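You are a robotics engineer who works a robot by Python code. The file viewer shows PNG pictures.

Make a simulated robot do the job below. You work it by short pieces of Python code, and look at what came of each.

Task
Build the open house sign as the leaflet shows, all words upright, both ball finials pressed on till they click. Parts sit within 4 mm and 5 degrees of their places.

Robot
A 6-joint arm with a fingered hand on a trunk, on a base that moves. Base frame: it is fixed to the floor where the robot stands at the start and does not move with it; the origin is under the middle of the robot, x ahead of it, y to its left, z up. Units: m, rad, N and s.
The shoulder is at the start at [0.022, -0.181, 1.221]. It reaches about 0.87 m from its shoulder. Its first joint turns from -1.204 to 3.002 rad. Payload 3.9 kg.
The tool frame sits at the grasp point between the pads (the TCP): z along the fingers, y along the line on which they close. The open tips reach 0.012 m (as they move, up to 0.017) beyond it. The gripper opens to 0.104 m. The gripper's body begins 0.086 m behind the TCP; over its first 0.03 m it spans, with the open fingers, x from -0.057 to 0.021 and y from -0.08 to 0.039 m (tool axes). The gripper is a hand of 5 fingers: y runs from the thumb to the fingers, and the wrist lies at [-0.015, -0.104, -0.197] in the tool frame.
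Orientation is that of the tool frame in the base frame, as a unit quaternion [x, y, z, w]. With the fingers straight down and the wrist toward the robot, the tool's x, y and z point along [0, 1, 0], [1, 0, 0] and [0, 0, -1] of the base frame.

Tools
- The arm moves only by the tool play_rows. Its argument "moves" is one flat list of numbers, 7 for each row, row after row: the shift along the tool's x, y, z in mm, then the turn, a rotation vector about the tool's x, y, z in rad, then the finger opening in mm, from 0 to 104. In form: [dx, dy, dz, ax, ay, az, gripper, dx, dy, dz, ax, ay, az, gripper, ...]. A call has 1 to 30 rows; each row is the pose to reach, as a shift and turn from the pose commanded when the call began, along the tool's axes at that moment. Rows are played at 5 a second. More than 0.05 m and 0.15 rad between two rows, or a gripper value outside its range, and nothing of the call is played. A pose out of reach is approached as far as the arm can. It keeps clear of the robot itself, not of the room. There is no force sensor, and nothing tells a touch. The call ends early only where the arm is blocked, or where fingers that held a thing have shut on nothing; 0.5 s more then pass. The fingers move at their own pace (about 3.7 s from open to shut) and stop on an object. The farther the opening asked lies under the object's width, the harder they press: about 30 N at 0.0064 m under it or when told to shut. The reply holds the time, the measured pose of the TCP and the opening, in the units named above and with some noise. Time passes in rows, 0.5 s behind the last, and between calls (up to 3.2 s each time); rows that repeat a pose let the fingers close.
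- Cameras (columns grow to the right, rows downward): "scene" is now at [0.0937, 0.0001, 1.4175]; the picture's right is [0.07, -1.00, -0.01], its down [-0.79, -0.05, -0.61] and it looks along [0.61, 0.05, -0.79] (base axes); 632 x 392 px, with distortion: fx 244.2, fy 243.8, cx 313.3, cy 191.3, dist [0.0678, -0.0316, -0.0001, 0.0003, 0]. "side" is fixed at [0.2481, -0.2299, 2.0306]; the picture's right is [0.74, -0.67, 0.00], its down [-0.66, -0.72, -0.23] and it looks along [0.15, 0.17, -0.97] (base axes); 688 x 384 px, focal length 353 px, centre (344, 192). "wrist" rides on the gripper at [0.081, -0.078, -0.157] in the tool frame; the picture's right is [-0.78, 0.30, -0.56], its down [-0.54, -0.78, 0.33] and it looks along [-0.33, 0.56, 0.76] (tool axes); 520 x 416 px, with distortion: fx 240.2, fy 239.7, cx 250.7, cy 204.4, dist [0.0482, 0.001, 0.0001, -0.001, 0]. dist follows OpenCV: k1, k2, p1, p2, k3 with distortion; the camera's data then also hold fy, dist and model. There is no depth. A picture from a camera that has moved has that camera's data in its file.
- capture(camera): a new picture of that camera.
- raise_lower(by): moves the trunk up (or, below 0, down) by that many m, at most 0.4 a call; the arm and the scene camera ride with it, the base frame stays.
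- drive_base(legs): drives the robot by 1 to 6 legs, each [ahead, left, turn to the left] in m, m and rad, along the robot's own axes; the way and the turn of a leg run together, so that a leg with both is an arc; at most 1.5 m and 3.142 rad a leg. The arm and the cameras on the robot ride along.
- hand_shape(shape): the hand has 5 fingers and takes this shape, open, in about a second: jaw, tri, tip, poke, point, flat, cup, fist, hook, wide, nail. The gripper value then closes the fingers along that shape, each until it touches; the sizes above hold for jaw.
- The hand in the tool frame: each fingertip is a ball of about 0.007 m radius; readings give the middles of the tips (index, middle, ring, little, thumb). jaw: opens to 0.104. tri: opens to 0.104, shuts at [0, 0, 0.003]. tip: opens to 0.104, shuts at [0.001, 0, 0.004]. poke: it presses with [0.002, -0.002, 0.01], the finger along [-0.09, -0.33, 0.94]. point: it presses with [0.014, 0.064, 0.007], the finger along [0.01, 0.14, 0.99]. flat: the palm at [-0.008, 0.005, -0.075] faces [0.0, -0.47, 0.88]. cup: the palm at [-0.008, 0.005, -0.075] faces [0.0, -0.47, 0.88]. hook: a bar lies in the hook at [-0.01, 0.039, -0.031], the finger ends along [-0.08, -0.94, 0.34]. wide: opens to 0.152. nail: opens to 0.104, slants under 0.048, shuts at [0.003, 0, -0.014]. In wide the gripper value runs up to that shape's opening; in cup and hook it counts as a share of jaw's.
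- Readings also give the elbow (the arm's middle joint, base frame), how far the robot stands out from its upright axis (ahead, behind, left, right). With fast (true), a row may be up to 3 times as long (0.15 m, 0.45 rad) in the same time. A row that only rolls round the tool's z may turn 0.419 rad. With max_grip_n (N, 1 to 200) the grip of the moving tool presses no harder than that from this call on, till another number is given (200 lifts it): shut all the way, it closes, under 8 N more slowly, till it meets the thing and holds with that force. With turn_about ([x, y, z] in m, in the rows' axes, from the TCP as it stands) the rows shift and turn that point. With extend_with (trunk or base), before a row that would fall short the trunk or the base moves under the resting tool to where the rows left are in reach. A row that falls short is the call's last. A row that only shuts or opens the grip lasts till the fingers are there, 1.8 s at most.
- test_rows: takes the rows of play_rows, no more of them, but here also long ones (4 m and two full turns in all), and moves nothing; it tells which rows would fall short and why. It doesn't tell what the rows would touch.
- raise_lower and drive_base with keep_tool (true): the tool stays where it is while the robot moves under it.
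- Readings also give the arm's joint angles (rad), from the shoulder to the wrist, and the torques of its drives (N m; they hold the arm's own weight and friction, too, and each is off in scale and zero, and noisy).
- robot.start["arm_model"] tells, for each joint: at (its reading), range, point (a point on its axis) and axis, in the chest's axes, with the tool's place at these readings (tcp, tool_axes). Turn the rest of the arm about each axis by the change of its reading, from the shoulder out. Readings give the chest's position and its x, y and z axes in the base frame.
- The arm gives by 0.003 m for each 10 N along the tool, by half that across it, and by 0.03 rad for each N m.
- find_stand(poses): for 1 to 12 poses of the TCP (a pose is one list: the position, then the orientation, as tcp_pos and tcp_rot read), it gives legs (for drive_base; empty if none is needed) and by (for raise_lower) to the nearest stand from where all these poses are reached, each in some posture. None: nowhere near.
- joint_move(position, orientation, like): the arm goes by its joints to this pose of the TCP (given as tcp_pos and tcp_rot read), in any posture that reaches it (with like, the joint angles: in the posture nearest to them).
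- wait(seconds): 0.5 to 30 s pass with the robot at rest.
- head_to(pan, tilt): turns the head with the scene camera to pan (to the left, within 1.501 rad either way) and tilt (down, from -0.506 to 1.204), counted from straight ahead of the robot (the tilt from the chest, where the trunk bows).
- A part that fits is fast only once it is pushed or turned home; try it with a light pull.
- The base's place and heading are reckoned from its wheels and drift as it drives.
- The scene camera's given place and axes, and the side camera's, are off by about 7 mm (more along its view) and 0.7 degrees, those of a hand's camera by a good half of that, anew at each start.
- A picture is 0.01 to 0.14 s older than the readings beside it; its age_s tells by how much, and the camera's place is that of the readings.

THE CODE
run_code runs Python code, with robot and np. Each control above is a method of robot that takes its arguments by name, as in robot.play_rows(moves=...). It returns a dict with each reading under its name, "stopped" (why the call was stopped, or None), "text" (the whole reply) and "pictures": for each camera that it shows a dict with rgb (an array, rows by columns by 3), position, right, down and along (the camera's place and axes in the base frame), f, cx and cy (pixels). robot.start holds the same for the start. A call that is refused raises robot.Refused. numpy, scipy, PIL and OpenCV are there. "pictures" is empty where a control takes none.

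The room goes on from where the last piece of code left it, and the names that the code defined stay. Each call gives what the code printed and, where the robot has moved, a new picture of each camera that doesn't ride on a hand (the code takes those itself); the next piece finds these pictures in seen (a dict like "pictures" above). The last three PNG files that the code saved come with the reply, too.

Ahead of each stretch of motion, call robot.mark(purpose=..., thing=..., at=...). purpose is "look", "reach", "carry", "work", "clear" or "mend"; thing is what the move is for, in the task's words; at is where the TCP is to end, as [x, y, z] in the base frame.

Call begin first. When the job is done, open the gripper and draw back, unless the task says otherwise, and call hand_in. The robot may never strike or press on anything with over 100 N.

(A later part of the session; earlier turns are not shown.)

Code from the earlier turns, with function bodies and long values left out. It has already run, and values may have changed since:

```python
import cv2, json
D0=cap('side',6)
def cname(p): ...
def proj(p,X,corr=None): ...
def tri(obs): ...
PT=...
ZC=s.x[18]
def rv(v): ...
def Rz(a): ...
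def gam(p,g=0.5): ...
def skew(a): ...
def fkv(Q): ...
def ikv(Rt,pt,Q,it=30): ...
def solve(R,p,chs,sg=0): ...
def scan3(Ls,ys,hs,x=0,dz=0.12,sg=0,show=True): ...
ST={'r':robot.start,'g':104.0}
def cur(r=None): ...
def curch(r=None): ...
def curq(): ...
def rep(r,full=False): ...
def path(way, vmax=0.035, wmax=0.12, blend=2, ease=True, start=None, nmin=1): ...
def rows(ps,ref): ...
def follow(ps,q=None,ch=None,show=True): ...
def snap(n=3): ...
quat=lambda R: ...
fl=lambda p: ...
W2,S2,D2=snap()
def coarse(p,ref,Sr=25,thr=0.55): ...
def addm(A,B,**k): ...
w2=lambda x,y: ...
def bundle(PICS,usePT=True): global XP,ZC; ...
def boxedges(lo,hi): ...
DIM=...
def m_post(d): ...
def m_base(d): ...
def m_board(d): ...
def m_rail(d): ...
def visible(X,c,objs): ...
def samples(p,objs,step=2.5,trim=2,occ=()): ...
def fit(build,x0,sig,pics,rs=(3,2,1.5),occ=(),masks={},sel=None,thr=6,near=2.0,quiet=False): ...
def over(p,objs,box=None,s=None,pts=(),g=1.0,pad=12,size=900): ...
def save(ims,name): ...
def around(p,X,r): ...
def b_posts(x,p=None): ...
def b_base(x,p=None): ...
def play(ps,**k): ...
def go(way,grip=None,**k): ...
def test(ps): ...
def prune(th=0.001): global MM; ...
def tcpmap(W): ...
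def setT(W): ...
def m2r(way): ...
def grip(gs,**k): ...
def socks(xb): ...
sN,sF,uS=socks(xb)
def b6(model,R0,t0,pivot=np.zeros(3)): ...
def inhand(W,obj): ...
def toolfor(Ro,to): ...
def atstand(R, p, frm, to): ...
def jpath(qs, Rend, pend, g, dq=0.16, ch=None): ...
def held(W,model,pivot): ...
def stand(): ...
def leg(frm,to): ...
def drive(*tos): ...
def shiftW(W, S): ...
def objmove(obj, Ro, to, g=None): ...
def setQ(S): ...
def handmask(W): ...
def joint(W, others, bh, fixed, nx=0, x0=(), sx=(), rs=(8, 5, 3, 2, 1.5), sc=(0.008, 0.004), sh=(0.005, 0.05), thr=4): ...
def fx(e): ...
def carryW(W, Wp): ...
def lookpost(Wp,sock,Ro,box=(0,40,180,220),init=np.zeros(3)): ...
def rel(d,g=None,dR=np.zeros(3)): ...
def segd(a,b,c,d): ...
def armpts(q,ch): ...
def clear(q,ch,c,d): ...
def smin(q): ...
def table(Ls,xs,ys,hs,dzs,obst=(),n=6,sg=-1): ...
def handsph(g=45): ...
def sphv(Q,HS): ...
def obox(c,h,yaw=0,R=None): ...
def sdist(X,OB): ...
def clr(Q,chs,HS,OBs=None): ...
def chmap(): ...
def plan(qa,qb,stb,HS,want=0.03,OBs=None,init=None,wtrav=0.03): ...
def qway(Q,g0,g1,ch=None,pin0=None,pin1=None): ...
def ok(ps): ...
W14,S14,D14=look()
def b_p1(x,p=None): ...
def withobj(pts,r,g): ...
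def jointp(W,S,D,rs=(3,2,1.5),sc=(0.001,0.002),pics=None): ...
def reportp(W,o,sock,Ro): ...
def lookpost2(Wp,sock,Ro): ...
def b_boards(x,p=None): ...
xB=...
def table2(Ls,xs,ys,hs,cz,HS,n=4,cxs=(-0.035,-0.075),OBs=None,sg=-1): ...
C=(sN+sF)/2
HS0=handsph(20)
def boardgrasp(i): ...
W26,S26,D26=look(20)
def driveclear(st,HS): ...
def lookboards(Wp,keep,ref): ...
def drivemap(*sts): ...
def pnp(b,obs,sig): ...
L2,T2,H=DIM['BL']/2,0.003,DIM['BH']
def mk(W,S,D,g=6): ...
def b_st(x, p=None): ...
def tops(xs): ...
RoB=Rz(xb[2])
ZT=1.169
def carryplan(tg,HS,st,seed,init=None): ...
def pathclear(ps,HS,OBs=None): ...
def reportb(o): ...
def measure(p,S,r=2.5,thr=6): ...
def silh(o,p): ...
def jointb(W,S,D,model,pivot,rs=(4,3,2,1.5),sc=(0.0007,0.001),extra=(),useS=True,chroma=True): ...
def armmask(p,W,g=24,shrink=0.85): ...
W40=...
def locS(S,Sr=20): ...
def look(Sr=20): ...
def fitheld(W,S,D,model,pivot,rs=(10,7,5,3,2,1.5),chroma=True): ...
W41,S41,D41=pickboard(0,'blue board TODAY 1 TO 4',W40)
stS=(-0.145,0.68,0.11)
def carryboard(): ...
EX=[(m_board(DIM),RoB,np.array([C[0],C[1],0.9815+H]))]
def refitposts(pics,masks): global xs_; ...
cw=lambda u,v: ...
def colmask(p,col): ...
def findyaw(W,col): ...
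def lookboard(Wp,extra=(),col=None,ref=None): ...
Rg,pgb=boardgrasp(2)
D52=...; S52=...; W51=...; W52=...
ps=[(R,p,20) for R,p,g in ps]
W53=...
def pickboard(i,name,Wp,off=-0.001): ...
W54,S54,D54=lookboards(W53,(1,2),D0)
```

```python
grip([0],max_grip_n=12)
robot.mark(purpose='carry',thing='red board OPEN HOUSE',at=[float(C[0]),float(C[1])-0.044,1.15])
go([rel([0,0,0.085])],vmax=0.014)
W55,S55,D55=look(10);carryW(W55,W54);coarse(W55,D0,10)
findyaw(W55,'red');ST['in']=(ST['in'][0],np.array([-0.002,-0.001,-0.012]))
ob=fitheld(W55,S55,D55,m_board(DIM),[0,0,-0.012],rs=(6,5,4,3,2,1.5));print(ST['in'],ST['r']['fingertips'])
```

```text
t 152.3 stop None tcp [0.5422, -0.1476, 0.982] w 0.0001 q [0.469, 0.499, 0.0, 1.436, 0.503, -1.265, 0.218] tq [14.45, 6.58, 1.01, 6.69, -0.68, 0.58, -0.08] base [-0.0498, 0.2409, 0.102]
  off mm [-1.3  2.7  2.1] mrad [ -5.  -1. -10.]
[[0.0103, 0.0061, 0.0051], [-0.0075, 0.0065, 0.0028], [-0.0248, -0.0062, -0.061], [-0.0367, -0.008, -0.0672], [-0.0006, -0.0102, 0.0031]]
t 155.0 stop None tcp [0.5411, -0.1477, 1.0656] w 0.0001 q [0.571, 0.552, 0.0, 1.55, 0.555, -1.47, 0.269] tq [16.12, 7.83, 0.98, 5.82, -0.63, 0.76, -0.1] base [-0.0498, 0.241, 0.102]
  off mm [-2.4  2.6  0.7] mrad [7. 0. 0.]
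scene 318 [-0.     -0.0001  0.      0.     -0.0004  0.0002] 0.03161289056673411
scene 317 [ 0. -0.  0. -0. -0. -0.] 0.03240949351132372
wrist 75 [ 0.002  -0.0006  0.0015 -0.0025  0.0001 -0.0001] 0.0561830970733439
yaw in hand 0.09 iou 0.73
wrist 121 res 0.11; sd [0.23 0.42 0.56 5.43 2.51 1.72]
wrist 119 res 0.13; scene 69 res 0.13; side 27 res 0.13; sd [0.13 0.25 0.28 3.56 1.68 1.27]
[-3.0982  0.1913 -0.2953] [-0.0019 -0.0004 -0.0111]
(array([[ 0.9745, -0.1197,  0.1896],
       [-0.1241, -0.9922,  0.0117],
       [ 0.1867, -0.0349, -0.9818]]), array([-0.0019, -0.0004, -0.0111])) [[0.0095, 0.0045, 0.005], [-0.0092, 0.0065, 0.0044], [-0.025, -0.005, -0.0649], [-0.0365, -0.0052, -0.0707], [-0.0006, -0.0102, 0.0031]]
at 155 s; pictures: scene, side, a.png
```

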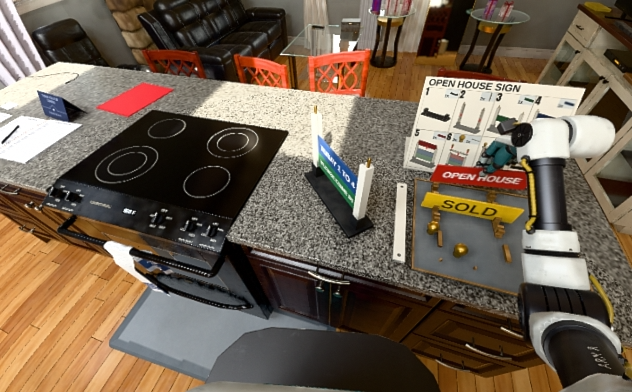

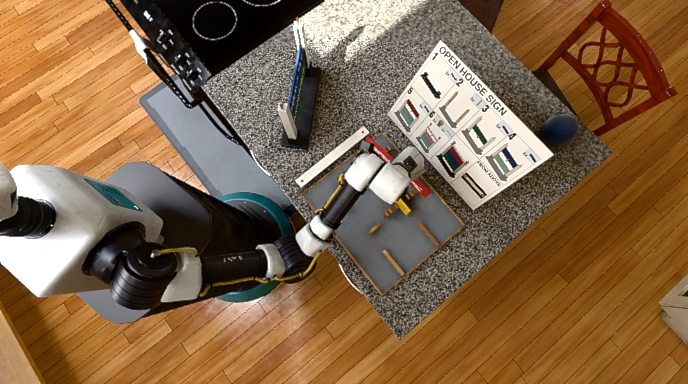

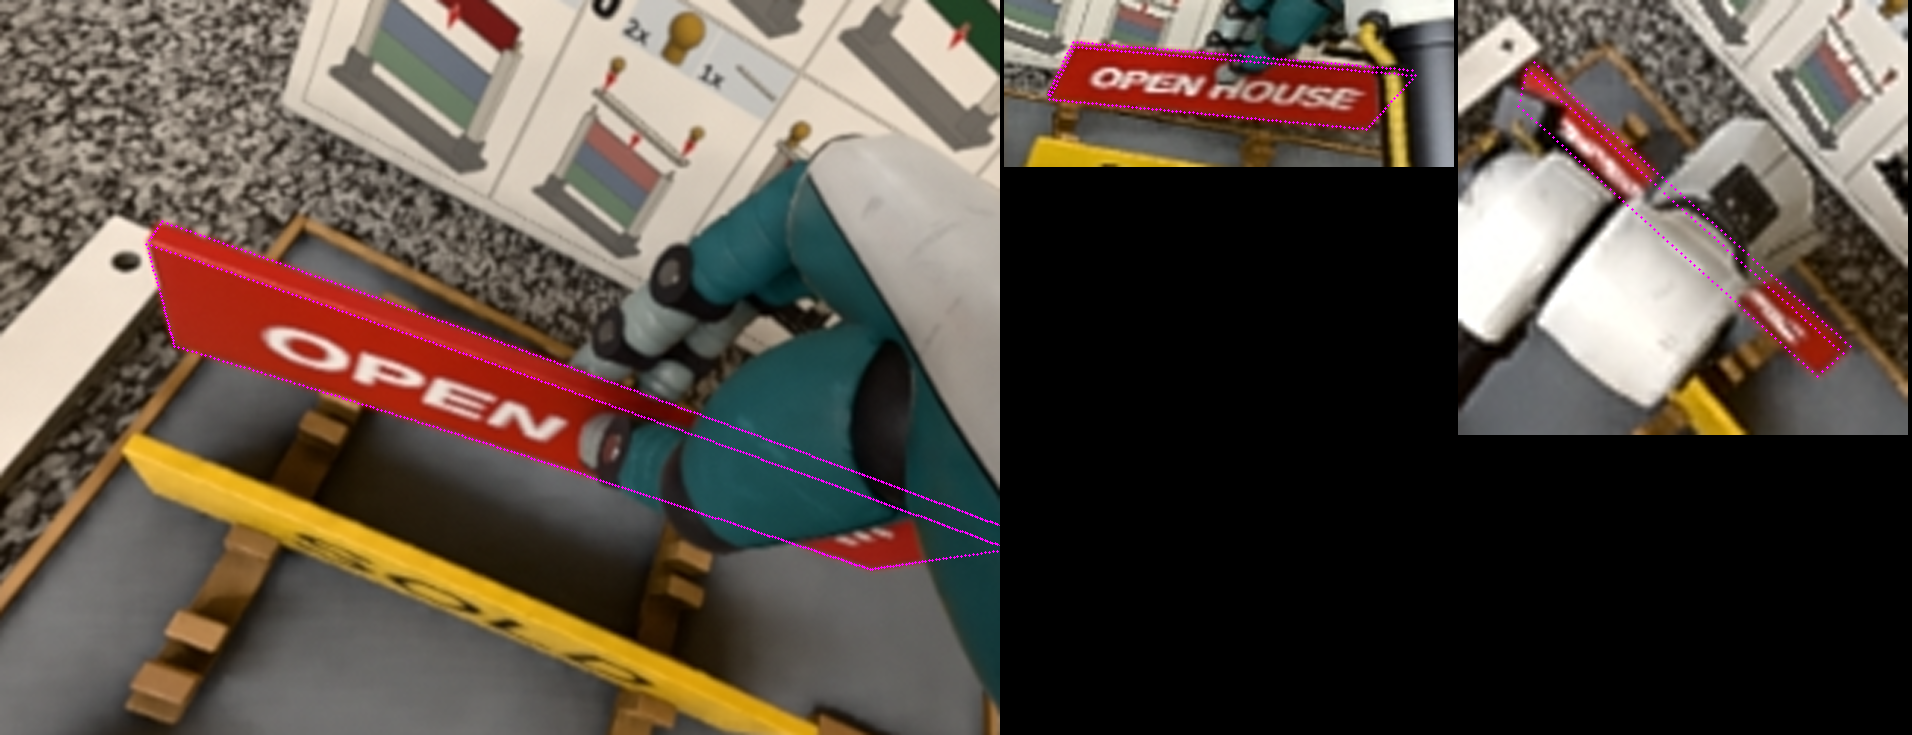

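```python
HSb=withobj([[u,0,z] for u in np.linspace(-0.112,0.112,9) for z in (-0.008,-0.052)],0.011,6);setT(W55)
refitposts([W51,S52,D52,S55,D55],{id(W51):handmask(W51)})
Ls=[toolfor(RoB,[C[0],C[1],z+H]) for z in (ZT+0.065,1.14,1.10)]
table2(Ls,[stS[0]],[stS[1]],[stS[2]],1.347,HS0)
W56,S56,D56=carryboard()
findyaw(W56,'red');ST['in']=(ST['in'][0],np.array([-0.002,-0.0004,-0.011]))
ob=fitheld(W56,S56,D56,m_board(DIM),[0,0,-0.012],rs=(6,5,4,3,2,1.5))
o=jointb(W56,S56,D56,m_board(DIM),[0,0,-0.012],extra=EX);Rs_,mid=reportb(o);print(ST['in'],ST['r']['fingertips'])
save([over(W56,o,(0,0,520,416),s=2.5),over(D56,[b_boards(xB)[1]],size=500)],'a.png')
```

```text
tcp in map [ 0.566  -0.103   1.0662] cmd-map mm [-22.4 -47.3  -1.3] mrad [ -4.7  -2.1 -58. ]
wrist 269 res 0.14; scene 170 res 0.14; side 127 res 0.14; scene 162 res 0.14; side 125 res 0.15; sd [1.07 0.83 5.16 0.24 1.35 1.21 6.04 0.43 0.11 0.1  0.88 0.26 0.33 0.11]
posts [ 1.5 -0.2 -1.   1.   1.7  3.9 14.5  1.5 -0.3  0.8  2.4  0.5  1.1 -0.3] [array([-124.8,    0.1,  190.5]), array([126.1,   0.7, 191. ])]
  0.28 [-0.14  0.68  0.11] m0.29 s0.086 c0.047| m0.28 s0.058 c0.047| [ 1.24  0.32  0.    1.05 -0.26 -1.72  0.79]
path clear [0.029 0.047 0.069 0.092 0.115 0.138 0.136 0.133 0.13  0.128 0.127] marg 0.32 [ 1.28  0.23  0.    0.96 -0.37 -1.67  0.82]
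11 every row is in reach
t 158.3 stop None tcp [0.6157, -0.1614, 1.2819] w 0.0001 q [1.279, 0.213, 0.0, 0.976, -0.386, -1.691, 0.808] tq [21.67, 0.63, 1.05, 5.81, -1.0, 0.69, -0.04] base [-0.0498, 0.241, 0.102]
  off mm [-0.6  4.   0.1] mrad [-5. -1.  6.]
scene 304 [-0.0001  0.0001 -0.0001  0.0001 -0.0003  0.0004] 0.032459222776324737
scene 300 [ 0. -0. -0.  0. -0. -0.] 0.03252692392734957
drive clear [0.13  0.134 0.119 0.107 0.098 0.091 0.088 0.091 0.097 0.108 0.112 0.09  0.069 0.05  0.039 0.038]
t 161.7 stop None tcp [0.5223, 0.2262, 1.2811] w 0.0001 q [1.272, 0.335, 0.0, 0.937, -0.253, -1.644, 0.792] tq [21.4, 2.65, 1.02, 5.74, -0.99, 0.7, -0.08] base [-0.1209, 0.67, 0.041]
chest [-0.1586, 0.6827, 1.3454]
scene 191 [-0.0081  0.0102  0.0007  0.0001 -0.0054 -0.0055] 0.03695484616412159
scene 200 [ 0.0002  0.0003 -0.0001 -0.0002  0.0004 -0.0002] 0.03528728894099231
[-0.1481  0.685   0.1059]
wrist 145 [-0.0011  0.0014  0.0001 -0.0012 -0.     -0.0023] 0.023813858039929414
yaw in hand 0.04 iou 0.70
wrist 126 res 0.12; sd [0.51 0.11 0.54 1.96 6.2  2.11]
wrist 126 res 0.11; scene 73 res 0.22; side 38 res 0.13; sd [0.16 0.08 0.17 1.29 2.08 0.91]
[-3.1013  0.1197 -0.3163] [-0.0018 -0.001  -0.0125]
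[ 0.2 -0.  -0.5  1.   0.5 -0.8  0.2 -0.5  0.1 -0.1  0.3  1.   2.7  1.   3.5  0.9 -0.8  0.6  0.6 -0.5  0.6  0.2]
near [ 2.73 10.67 65.86]  far  [ 1.49 -2.69 61.69]  tilt mrad [  1.3  15.2 -54.4]
(array([[ 0.9766, -0.073 ,  0.2023],
       [-0.0777, -0.9969,  0.0151],
       [ 0.2005, -0.0305, -0.9792]]), array([-0.0017, -0.0009, -0.012 ])) [[0.0085, 0.0058, 0.0054], [-0.0077, 0.0065, 0.0039], [-0.025, -0.005, -0.0649], [-0.0365, -0.0052, -0.0707], [-0.0006, -0.0102, 0.0031]]
at 162 s; pictures: scene, side, a.png
```

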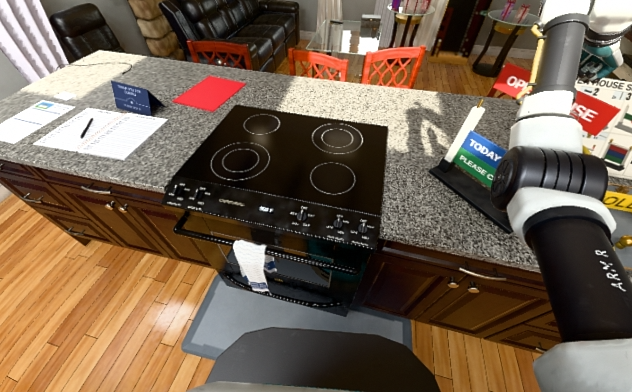

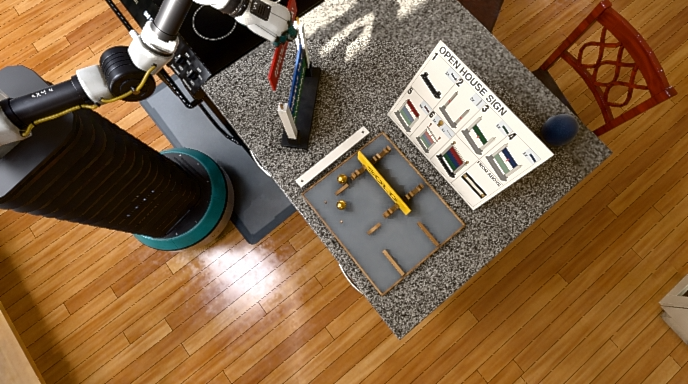

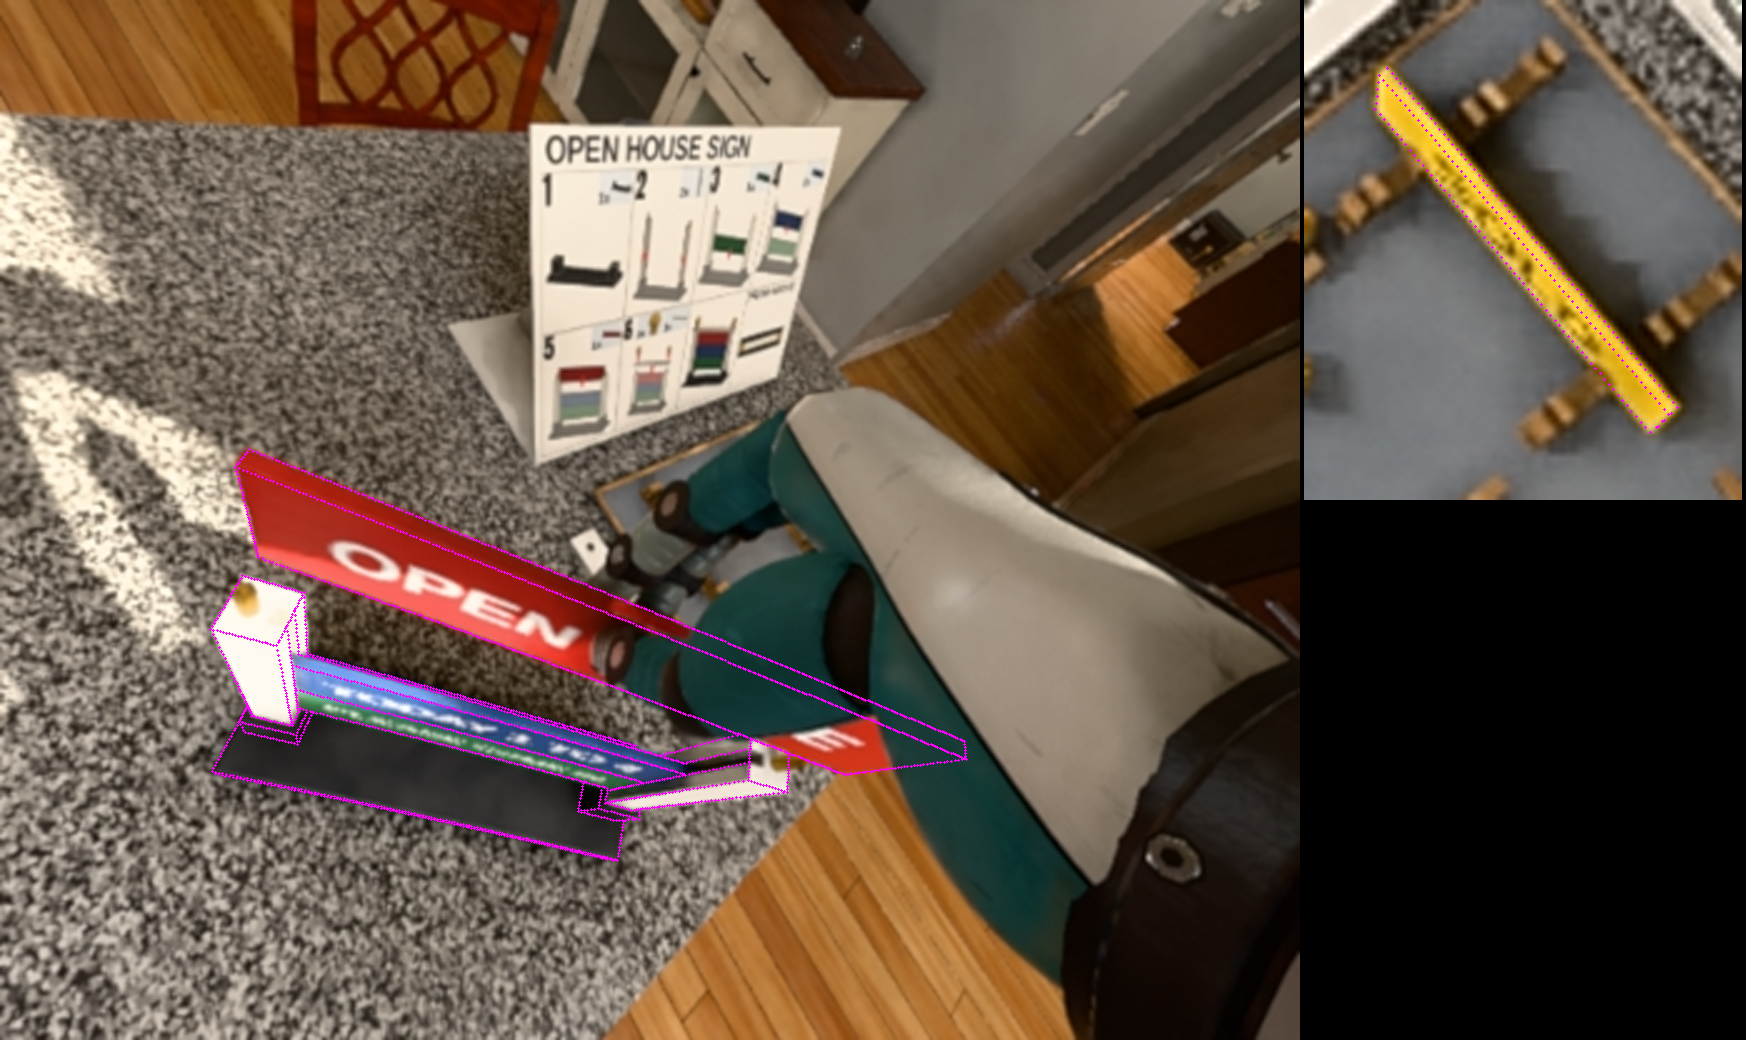

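```python
go([objmove(o[0],Rs_,mid+[0,0,H+0.034]),objmove(o[0],Rs_,mid+[0,0,H+0.005])],vmax=0.012,grip=10)
W57,S57,D57,ob,Rs_,mid=lookboard(W56,extra=EX)
```

```text
t 164.1 stop None tcp [0.5211, 0.2201, 1.2228] w 0.0001 q [1.11, 0.379, 0.0, 1.052, -0.143, -1.587, 0.792] tq [19.91, 3.99, 1.06, 6.41, -1.01, 0.61, -0.09] base [-0.1208, 0.6699, 0.041]
  off mm [-1.1 -1.5  0.4] mrad [ 1. -2.  1.]
scene 201 [ 0.0001 -0.      0.0003 -0.0004 -0.0001  0.0001] 0.033332367916983685
scene 206 [ 0.      0.0001  0.0001 -0.0001  0.      0.0001] 0.03658970107326098
wrist 143 [ 0.0005 -0.0014 -0.0004 -0.0007  0.0002  0.0018] 0.028613417561587084
[ -0.5   0.3   0.   16.5   8.7 -16.2   0.7  -1.5  -0.3   3.8   2.   -0.    1.7   1.4   0.8  -2.   -1.3   1.3   1.2   0.1   1.3   0.1]
[-0.3 -0.   0.3 -0.2 -1.5  0.5 -0.2  0.6 -0.1 -2.3 -1.3  0.5  3.1  1.2  1.9 -0.9 -0.3  0.6  0.5 -0.3  0.4  0.1]
near [-3.38  2.07  5.35]  far  [-3.85 -2.31  6.59]  tilt mrad [ 20.4  -7.6 -14.9]
IN [ 0.9786 -0.0619  0.1964] [-0.0021 -0.0013 -0.0124] [[0.0085, 0.0058, 0.0054], [-0.009, 0.0073, 0.0048], [-0.0006, -0.0102, 0.0031], [-0.025, -0.005, -0.0649]]
at 164 s; pictures: scene, side, a.png, b.png
```

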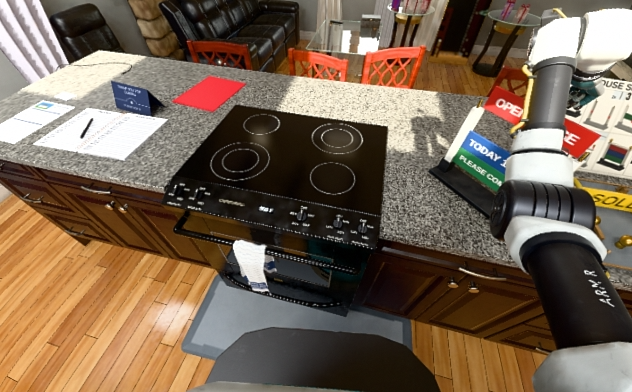

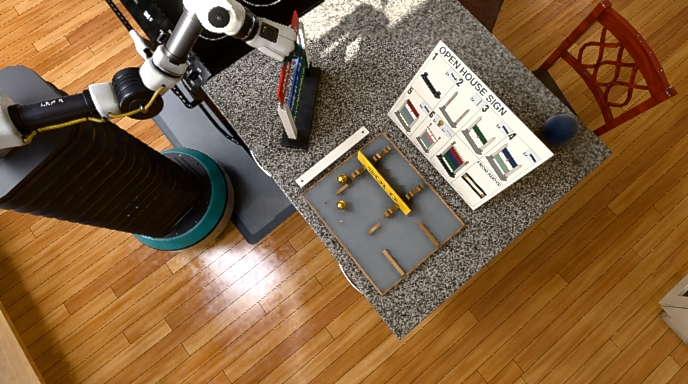

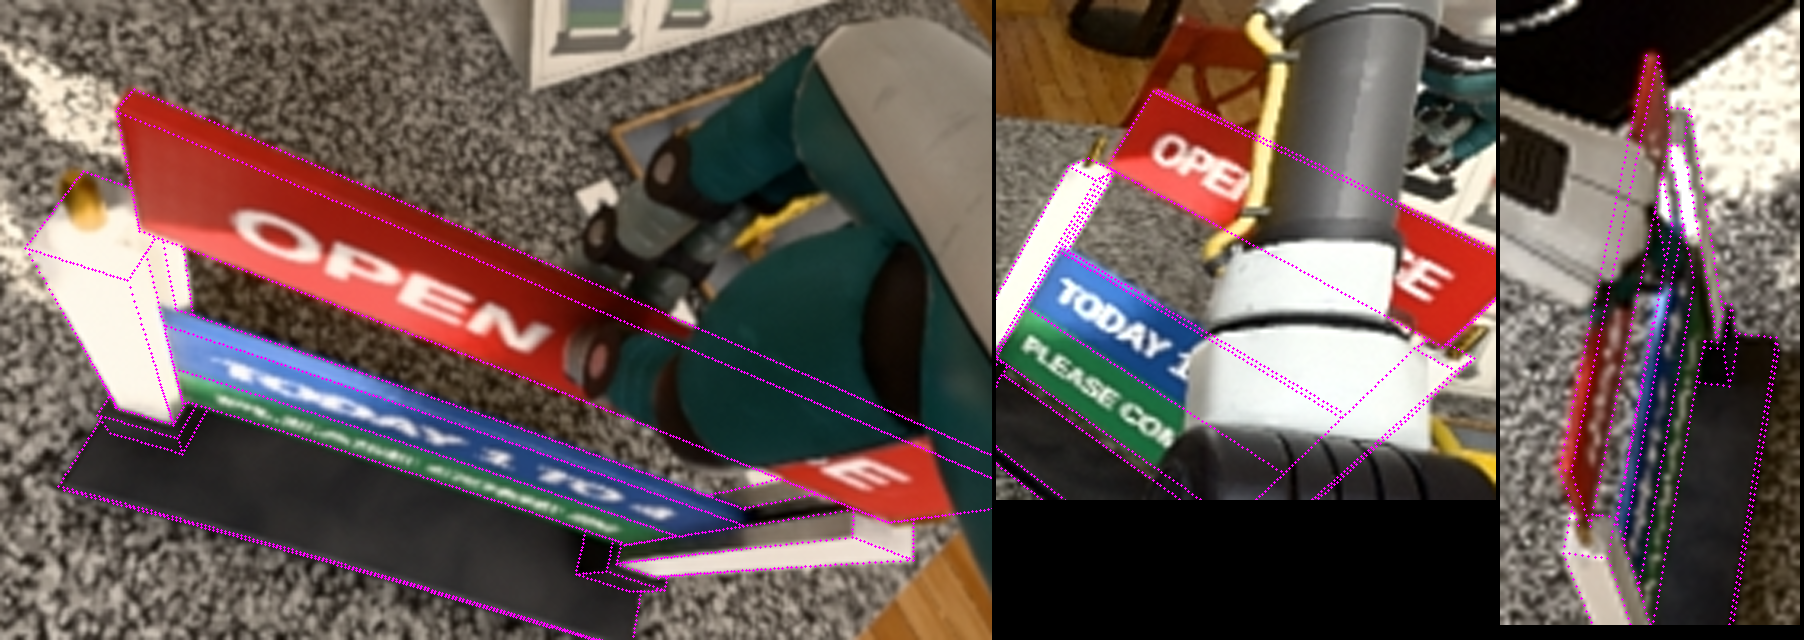

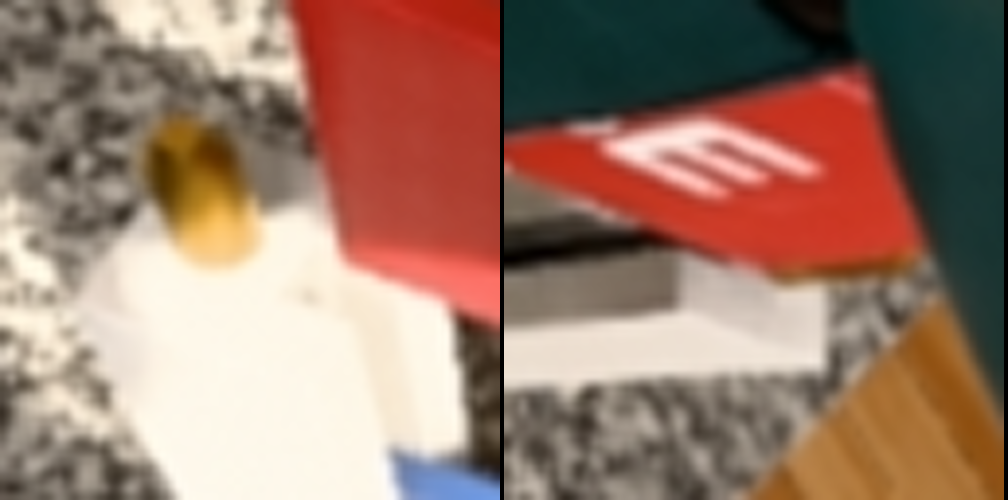

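```python
go([objmove(ob,Rs_,mid+[0,0,H+0.0025])],nmin=3)
W58,S58,D58,ob,Rs_,mid=lookboard(W57,extra=EX)
```

```text
t 165.0 stop None tcp [0.5234, 0.224, 1.2203] w 0.0001 q [1.096, 0.368, 0.0, 1.063, -0.159, -1.567, 0.782] tq [20.33, 4.37, 1.03, 5.99, -1.01, 0.81, -0.1] base [-0.1208, 0.6699, 0.041]
  off mm [-1.4 -0.9  1.4] mrad [-2. -1.  1.]
scene 199 [-0.0001  0.     -0.0003 -0.0002  0.      0.    ] 0.0335971340413721
scene 199 [-0. -0.  0. -0. -0. -0.] 0.03503398784690148
wrist 143 [-0.002   0.0014 -0.0007  0.0012  0.0012  0.0004] 0.027188390393462214
[ 0.8  0.  -1.   1.   5.4 -1.8  0.1 -0.3 -0.1  0.6  0.3  0.1  1.1  0.3  2.9  0.4 -2.2  1.2  1.8  0.1  1.4  0. ]
[-0.3 -0.   0.4  0.1 -1.3  0.6 -0.2  0.3 -0.2 -1.5 -1.3  0.8  2.7  0.5  2.8  0.3 -1.   0.5  0.9 -0.3  0.5  0.2]
near [0.96 0.31 2.67]  far  [ 0.13 -0.1   0.96]  tilt mrad [0.1 4.9 0.6]
IN [ 0.9781 -0.0608  0.1989] [-0.0018 -0.001  -0.0117] [[0.0085, 0.0058, 0.0054], [-0.009, 0.0073, 0.0048], [-0.0006, -0.0102, 0.0031], [-0.025, -0.005, -0.0649]]
at 165 s; pictures: scene, side, a.png, b.png
```

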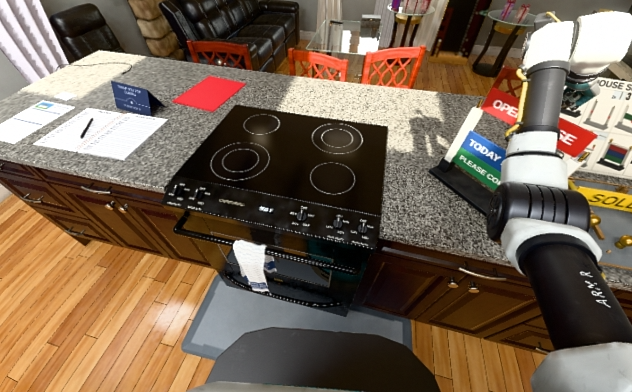

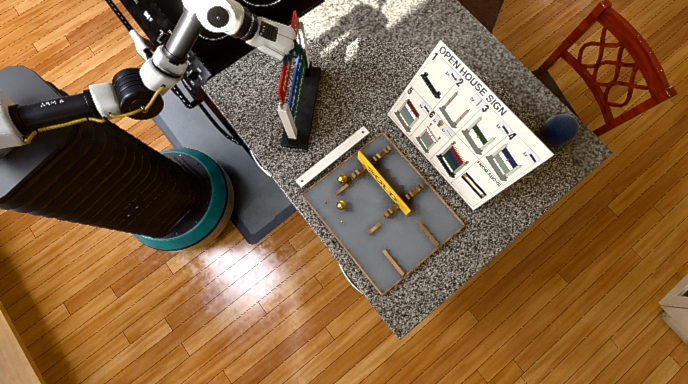

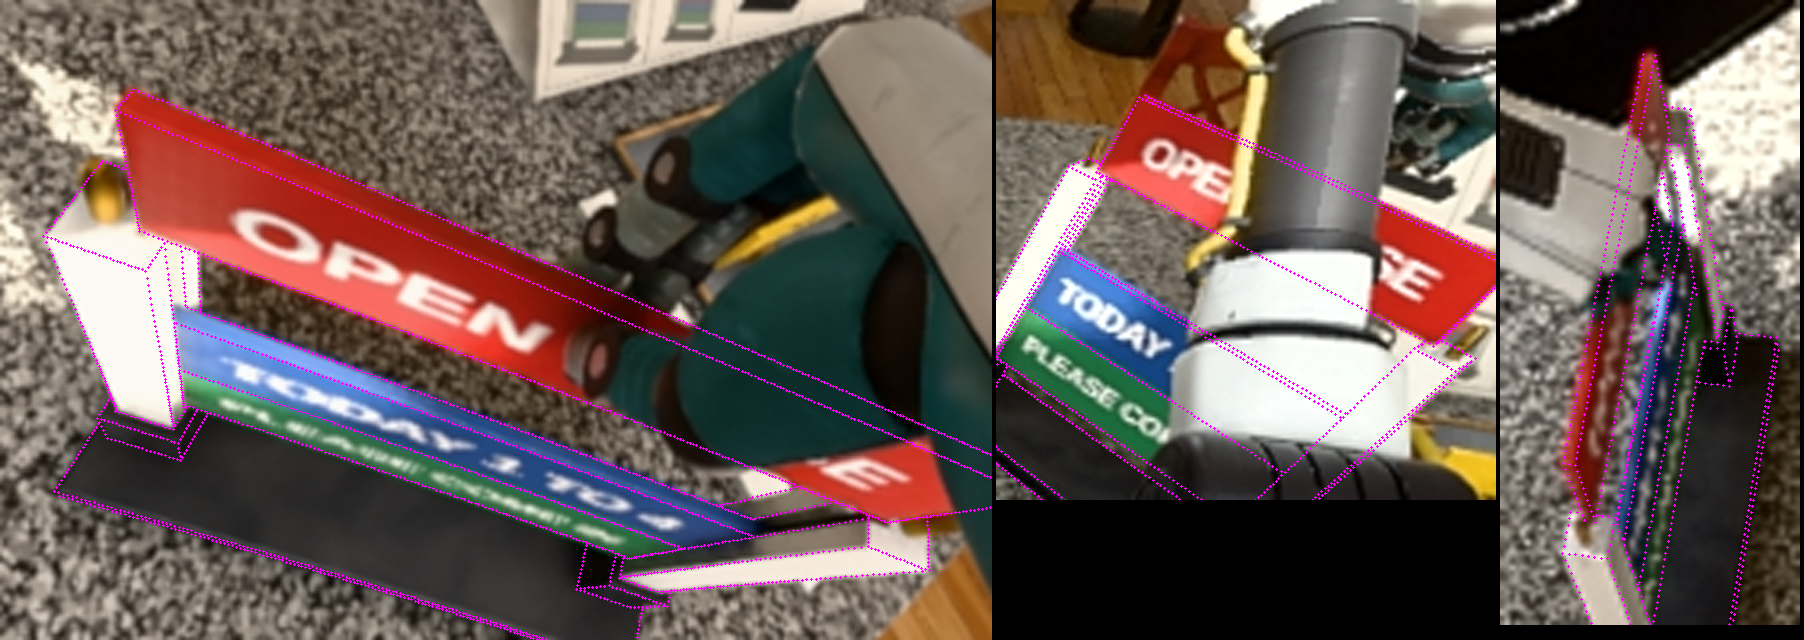

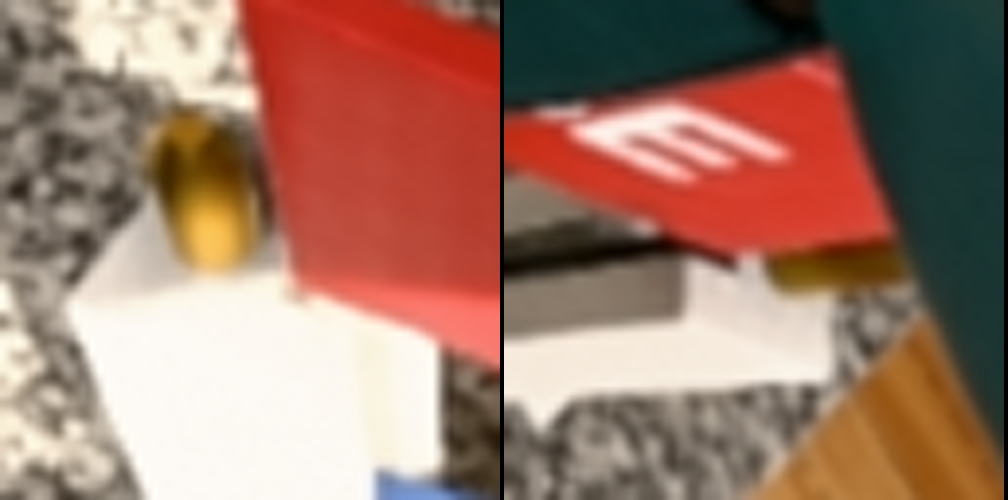

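```python
go([rel(-0.0003*uS+[0,0,-0.008])],vmax=0.003,blend=0)
W59,S59,D59,ob,Rs_,mid=lookboard(W58,extra=EX)
zs=[(ob[2]+ob[1]@[s*L2,0,-H])[2]-mid[2] for s in (-1,1)]
if max(zs)<-0.0035:
    dz=(0.9815+2*H+0.0005)-(mid[2]+np.mean(zs));print(dz)
    go([rel([0,0,dz])],vmax=0.012)
    W60,S60,D60,ob,Rs_,mid=lookboard(W59,extra=EX)
```

```text
t 166.3 stop None tcp [0.5235, 0.2242, 1.2127] w 0.0001 q [1.077, 0.37, 0.0, 1.07, -0.154, -1.559, 0.789] tq [19.8, 4.48, 1.06, 6.57, -1.03, 0.75, -0.06] base [-0.1208, 0.6699, 0.041]
  off mm [-1.1 -0.5  1.8] mrad [ 2.  2. -1.]
scene 198 [-0.0001 -0.     -0.     -0.0001 -0.      0.0001] 0.03369673213101976
scene 199 [ 0.      0.      0.0002 -0.0002 -0.     -0.    ] 0.03803575321303754
wrist 140 [ 0.0012 -0.0003  0.0004 -0.0036  0.0002 -0.    ] 0.03059138338721823
[ 0.3 -0.1 -0.3  0.7  1.8  0.4  0.1 -0.6 -0.3  1.3  0.5  0.2  0.9  0.9  4.4  0.2 -2.   1.2  1.8 -0.1  1.1 -0. ]
[-0.3 -0.1  0.3  0.7 -1.5  0.9 -0.3  0.5 -0.2 -2.2 -1.6  0.7  2.5  0.5  3.9  0.4 -1.   0.6  1.1 -0.3  0.5  0.2]
near [ 0.54  0.02 -5.42]  far  [-0.32  0.07 -6.69]  tilt mrad [2.1 3.1 1.3]
IN [ 0.9782 -0.0621  0.1981] [-0.0019 -0.0009 -0.0117] [[0.0085, 0.0058, 0.0054], [-0.009, 0.0073, 0.0048], [-0.0006, -0.0102, 0.0031], [-0.025, -0.005, -0.0649]]
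-0.06205403773555074
t 168.0 stop None tcp [0.5243, 0.2241, 1.1524] w 0.0001 q [0.953, 0.37, 0.0, 1.091, -0.134, -1.47, 0.841] tq [18.2, 3.92, 0.98, 5.43, -1.07, 0.57, -0.06] base [-0.1208, 0.6699, 0.041]
  off mm [-0.3 -0.6  3.5] mrad [-3. -2. -3.]
scene 194 [ 0.0001 -0.0004  0.     -0.0004 -0.0005  0.0002] 0.03513702436518429
scene 196 [ 0.0001  0.     -0.0002  0.0001  0.0001 -0.    ] 0.03506684122426407
wrist 121 [0.0007 0.0005 0.0008 0.0008 0.0003 0.0009] 0.028554205457197668
[ 0.1 -0.1  0.   2.2 -6.4  4.1  0.1 -0.3 -0.1  0.   0.1  1.1  1.9  5.7  0.3 -2.8 -1.5  0.8  1.2 -0.1  1.2  0. ]
[-0.2  0.2  0.4 -1.1  0.4 -1.8  0.   0.1  0.2 -0.5  0.1  0.7  3.3  2.3  0.5 -2.2 -0.   0.  -0.  -0.4  0.2 -0. ]
near [  0.67   0.12 -64.75]  far  [  0.76   0.08 -64.84]  tilt mrad [-2.  -1.9  4.7]
IN [ 0.9791 -0.0642  0.1929] [-0.0018 -0.001  -0.0121] [[0.0085, 0.0058, 0.0054], [-0.009, 0.0073, 0.0048], [-0.0006, -0.0102, 0.0031], [-0.025, -0.005, -0.0649]]
at 168 s; pictures: scene, side, b.png, a.png
```

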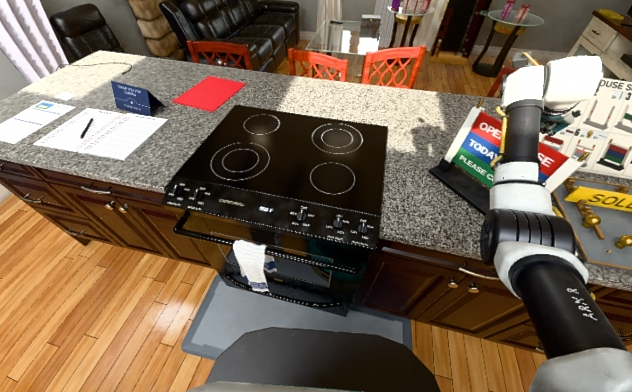

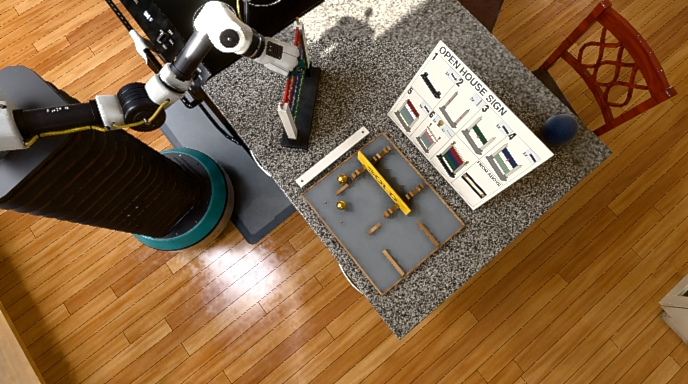

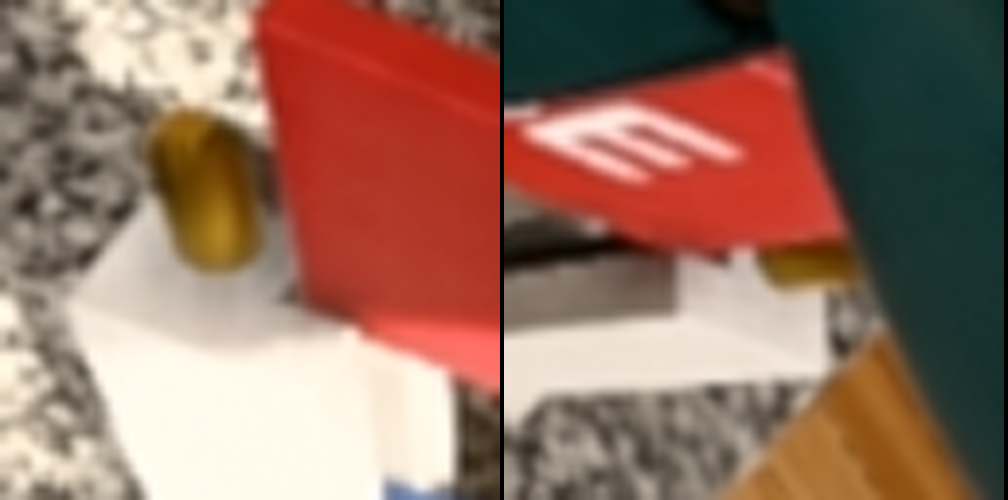

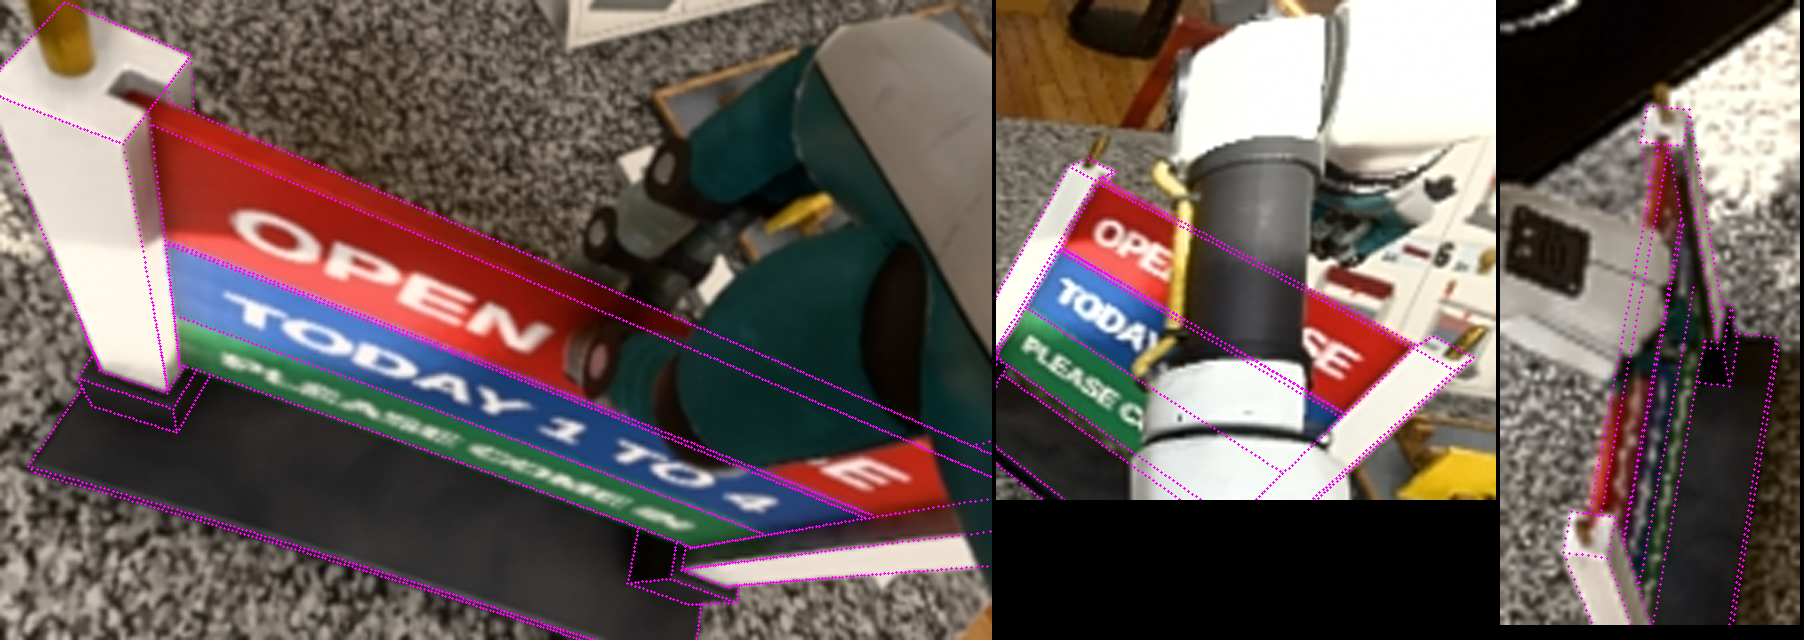

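```python
def b_rail(x,p=None):
    return [(m_rail(dict(rl=x[3],rw=x[4],rt=x[5])),Rz(x[2]),np.array([x[0],x[1],ZC+x[5]]))]
pics=[W14,W26,W40,W41,W2,W52,W53,W54,S52,S55,D56]
x0=[0.476,0.0745,-0.043,.282,.026,.012]
xr=fit(b_rail,x0,[.003,.003,.02,.004,.003,.003],pics,rs=(5,4,3,2,1.5),masks={id(p):handmask(p) for p in pics if cname(p)=='wrist' and 'st' in p},occ=b_boards(xB));print(xr)
save([over(p,b_rail(xr),size=480) for p in pics[:4]],'a.png');save([over(p,b_rail(xr),size=480) for p in pics[4:8]],'b.png');save([over(p,b_rail(xr),size=600) for p in pics[8:]],'c.png')
```

```text
wrist 204 res 0.13; wrist 210 res 0.14; wrist 316 res 0.24; wrist 266 res 0.40; wrist 132 res 0.29; wrist 82 res 0.49; wrist 410 res 0.24; wrist 476 res 0.18; scene 43 res 0.14; scene 43 res 0.14; side 36 res 0.26; sd [0.11 0.03 0.26 0.22 0.03 0.04]
[ 0.4764  0.0753 -0.0425  0.2905  0.0302  0.0113]
at 168 s; pictures: a.png, b.png, c.png
```

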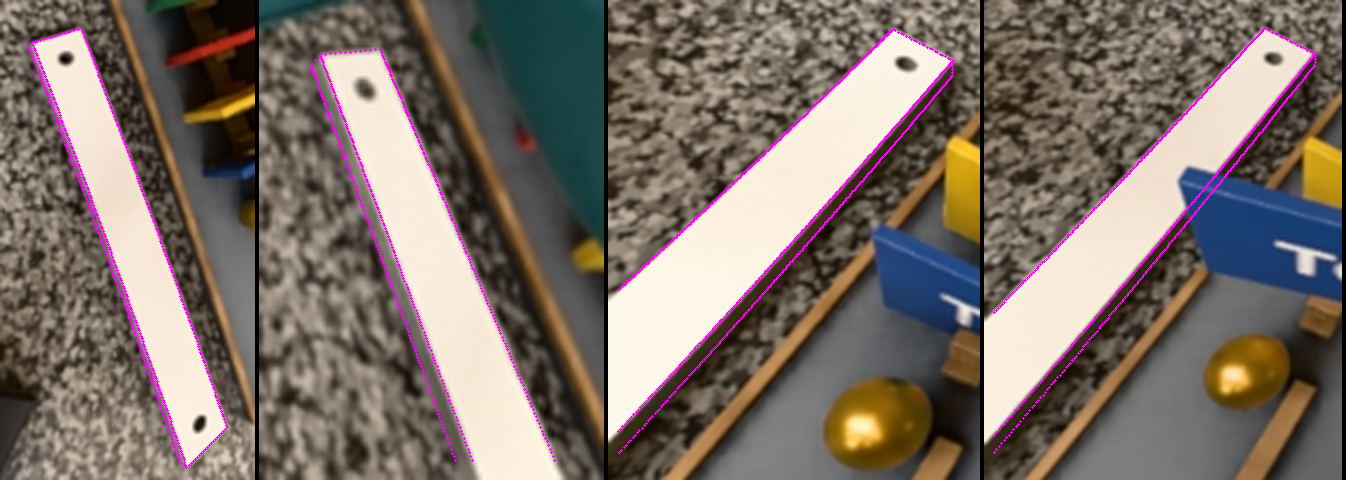

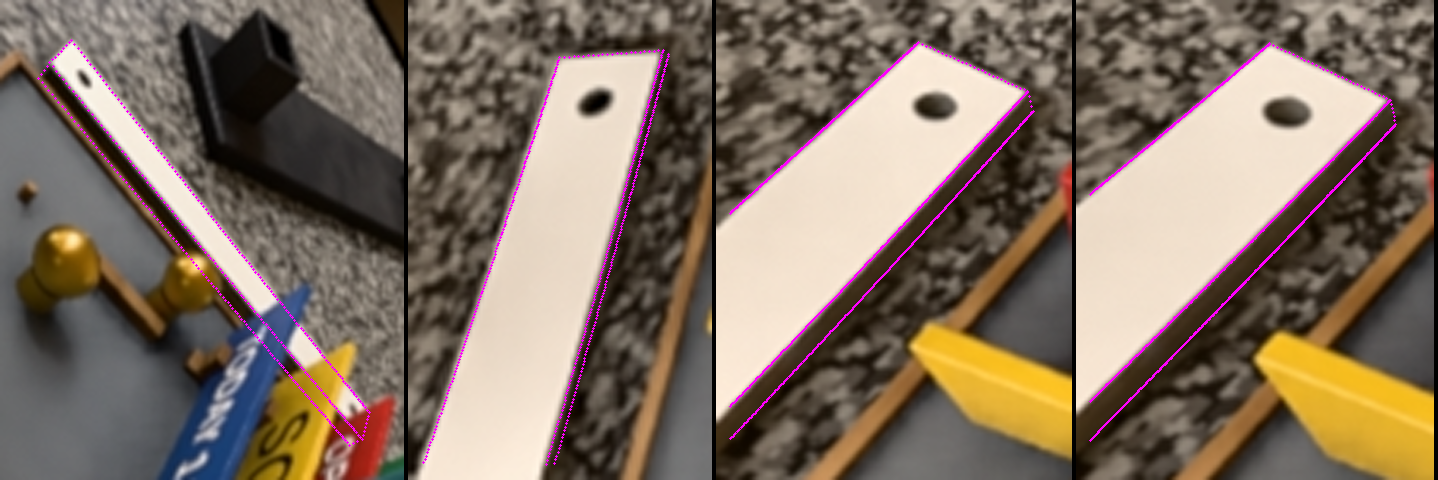

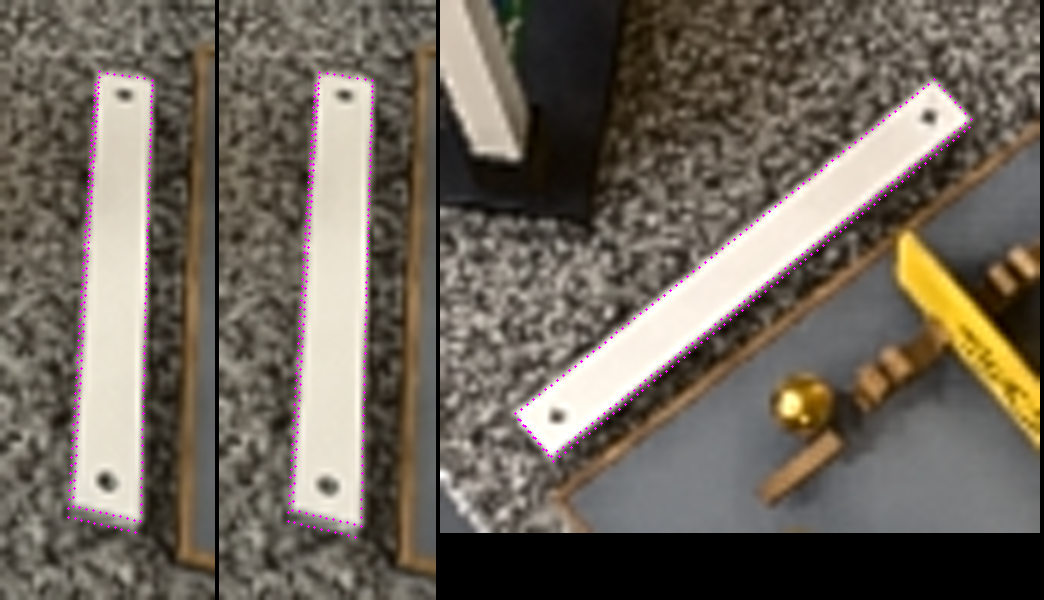

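```python
for k in ('trayNL','trayFL','trayNR','railh_n','railh_f','fin1','fin2','peg1','peg2'):
    try: print(k,tri(PT[k])[0])
    except Exception as e: print(k,e)
def ortho(p,z,x0,x1,y0,y1,s=4000,g=1.0):
    xs=np.arange(x1,x0,-1/s);ys=np.arange(y1,y0,-1/s);X=np.stack([*np.meshgrid(xs,ys,indexing='ij'),np.full((len(xs),len(ys)),z)],-1)
    u=proj(p,X.reshape(-1,3)).reshape(len(xs),len(ys),2).astype(np.float32)-0.5
    im=cv2.remap(gam(p,g)['rgb'],u[...,0],u[...,1],cv2.INTER_CUBIC)
    for x in np.arange(np.ceil(x0*100),x1*100):
        for y in np.arange(np.ceil(y0*100),y1*100): cv2.circle(im,(int((y1-y/100)*s),int((x1-x/100)*s)),2 if (x%5==0 and y%5==0) else 1,(0,255,0),-1)
    return im
save([ortho(p,0.930,0.32,0.65,0.0,0.11,2500) for p in (W14,W26,W40,W41,W52,W54,S55)],'a.png')
def b_rim(x,p=None):
    return [(m_rail(dict(rl=0.30,rw=x[2],rt=x[3])),Rz(x[1]),np.array([0.476,x[0],ZC+x[3]]))]
xm=fit(b_rim,[0.037,-0.069,0.004,0.008],[.005,.02,.002,.004],[W14,W26,W40,W53,W54],rs=(6,5,4,3,2,1.5),masks={id(p):handmask(p) for p in pics if cname(p)=='wrist' and 'st' in p},occ=b_boards(xB));print(xm)
save([over(p,b_rim(xm),size=480) for p in (W14,W26,W40,W54)],'b.png')
```

```text
trayNL [0.3181 0.0476 0.9312]
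trayFL [0.653  0.0256 0.9271]
trayNR [ 0.2907 -0.3449  0.9312]
railh_n [0.347  0.0812 0.9306]
railh_f [0.6057 0.0709 0.9295]
fin1 [ 0.4408 -0.0063  0.9553]
fin2 [ 0.3826 -0.0665  0.9554]
peg1 [ 0.5904 -0.2909  0.9459]
peg2 [ 0.5867 -0.3387  0.9468]
wrist 67 res 0.13; wrist 111 res 0.25; wrist 139 res 0.39; wrist 199 res 0.37; sd [0.07 0.43 0.14 4.  ]
[ 0.0386 -0.0676  0.0004  0.008 ]
at 168 s; pictures: a.png, b.png
```

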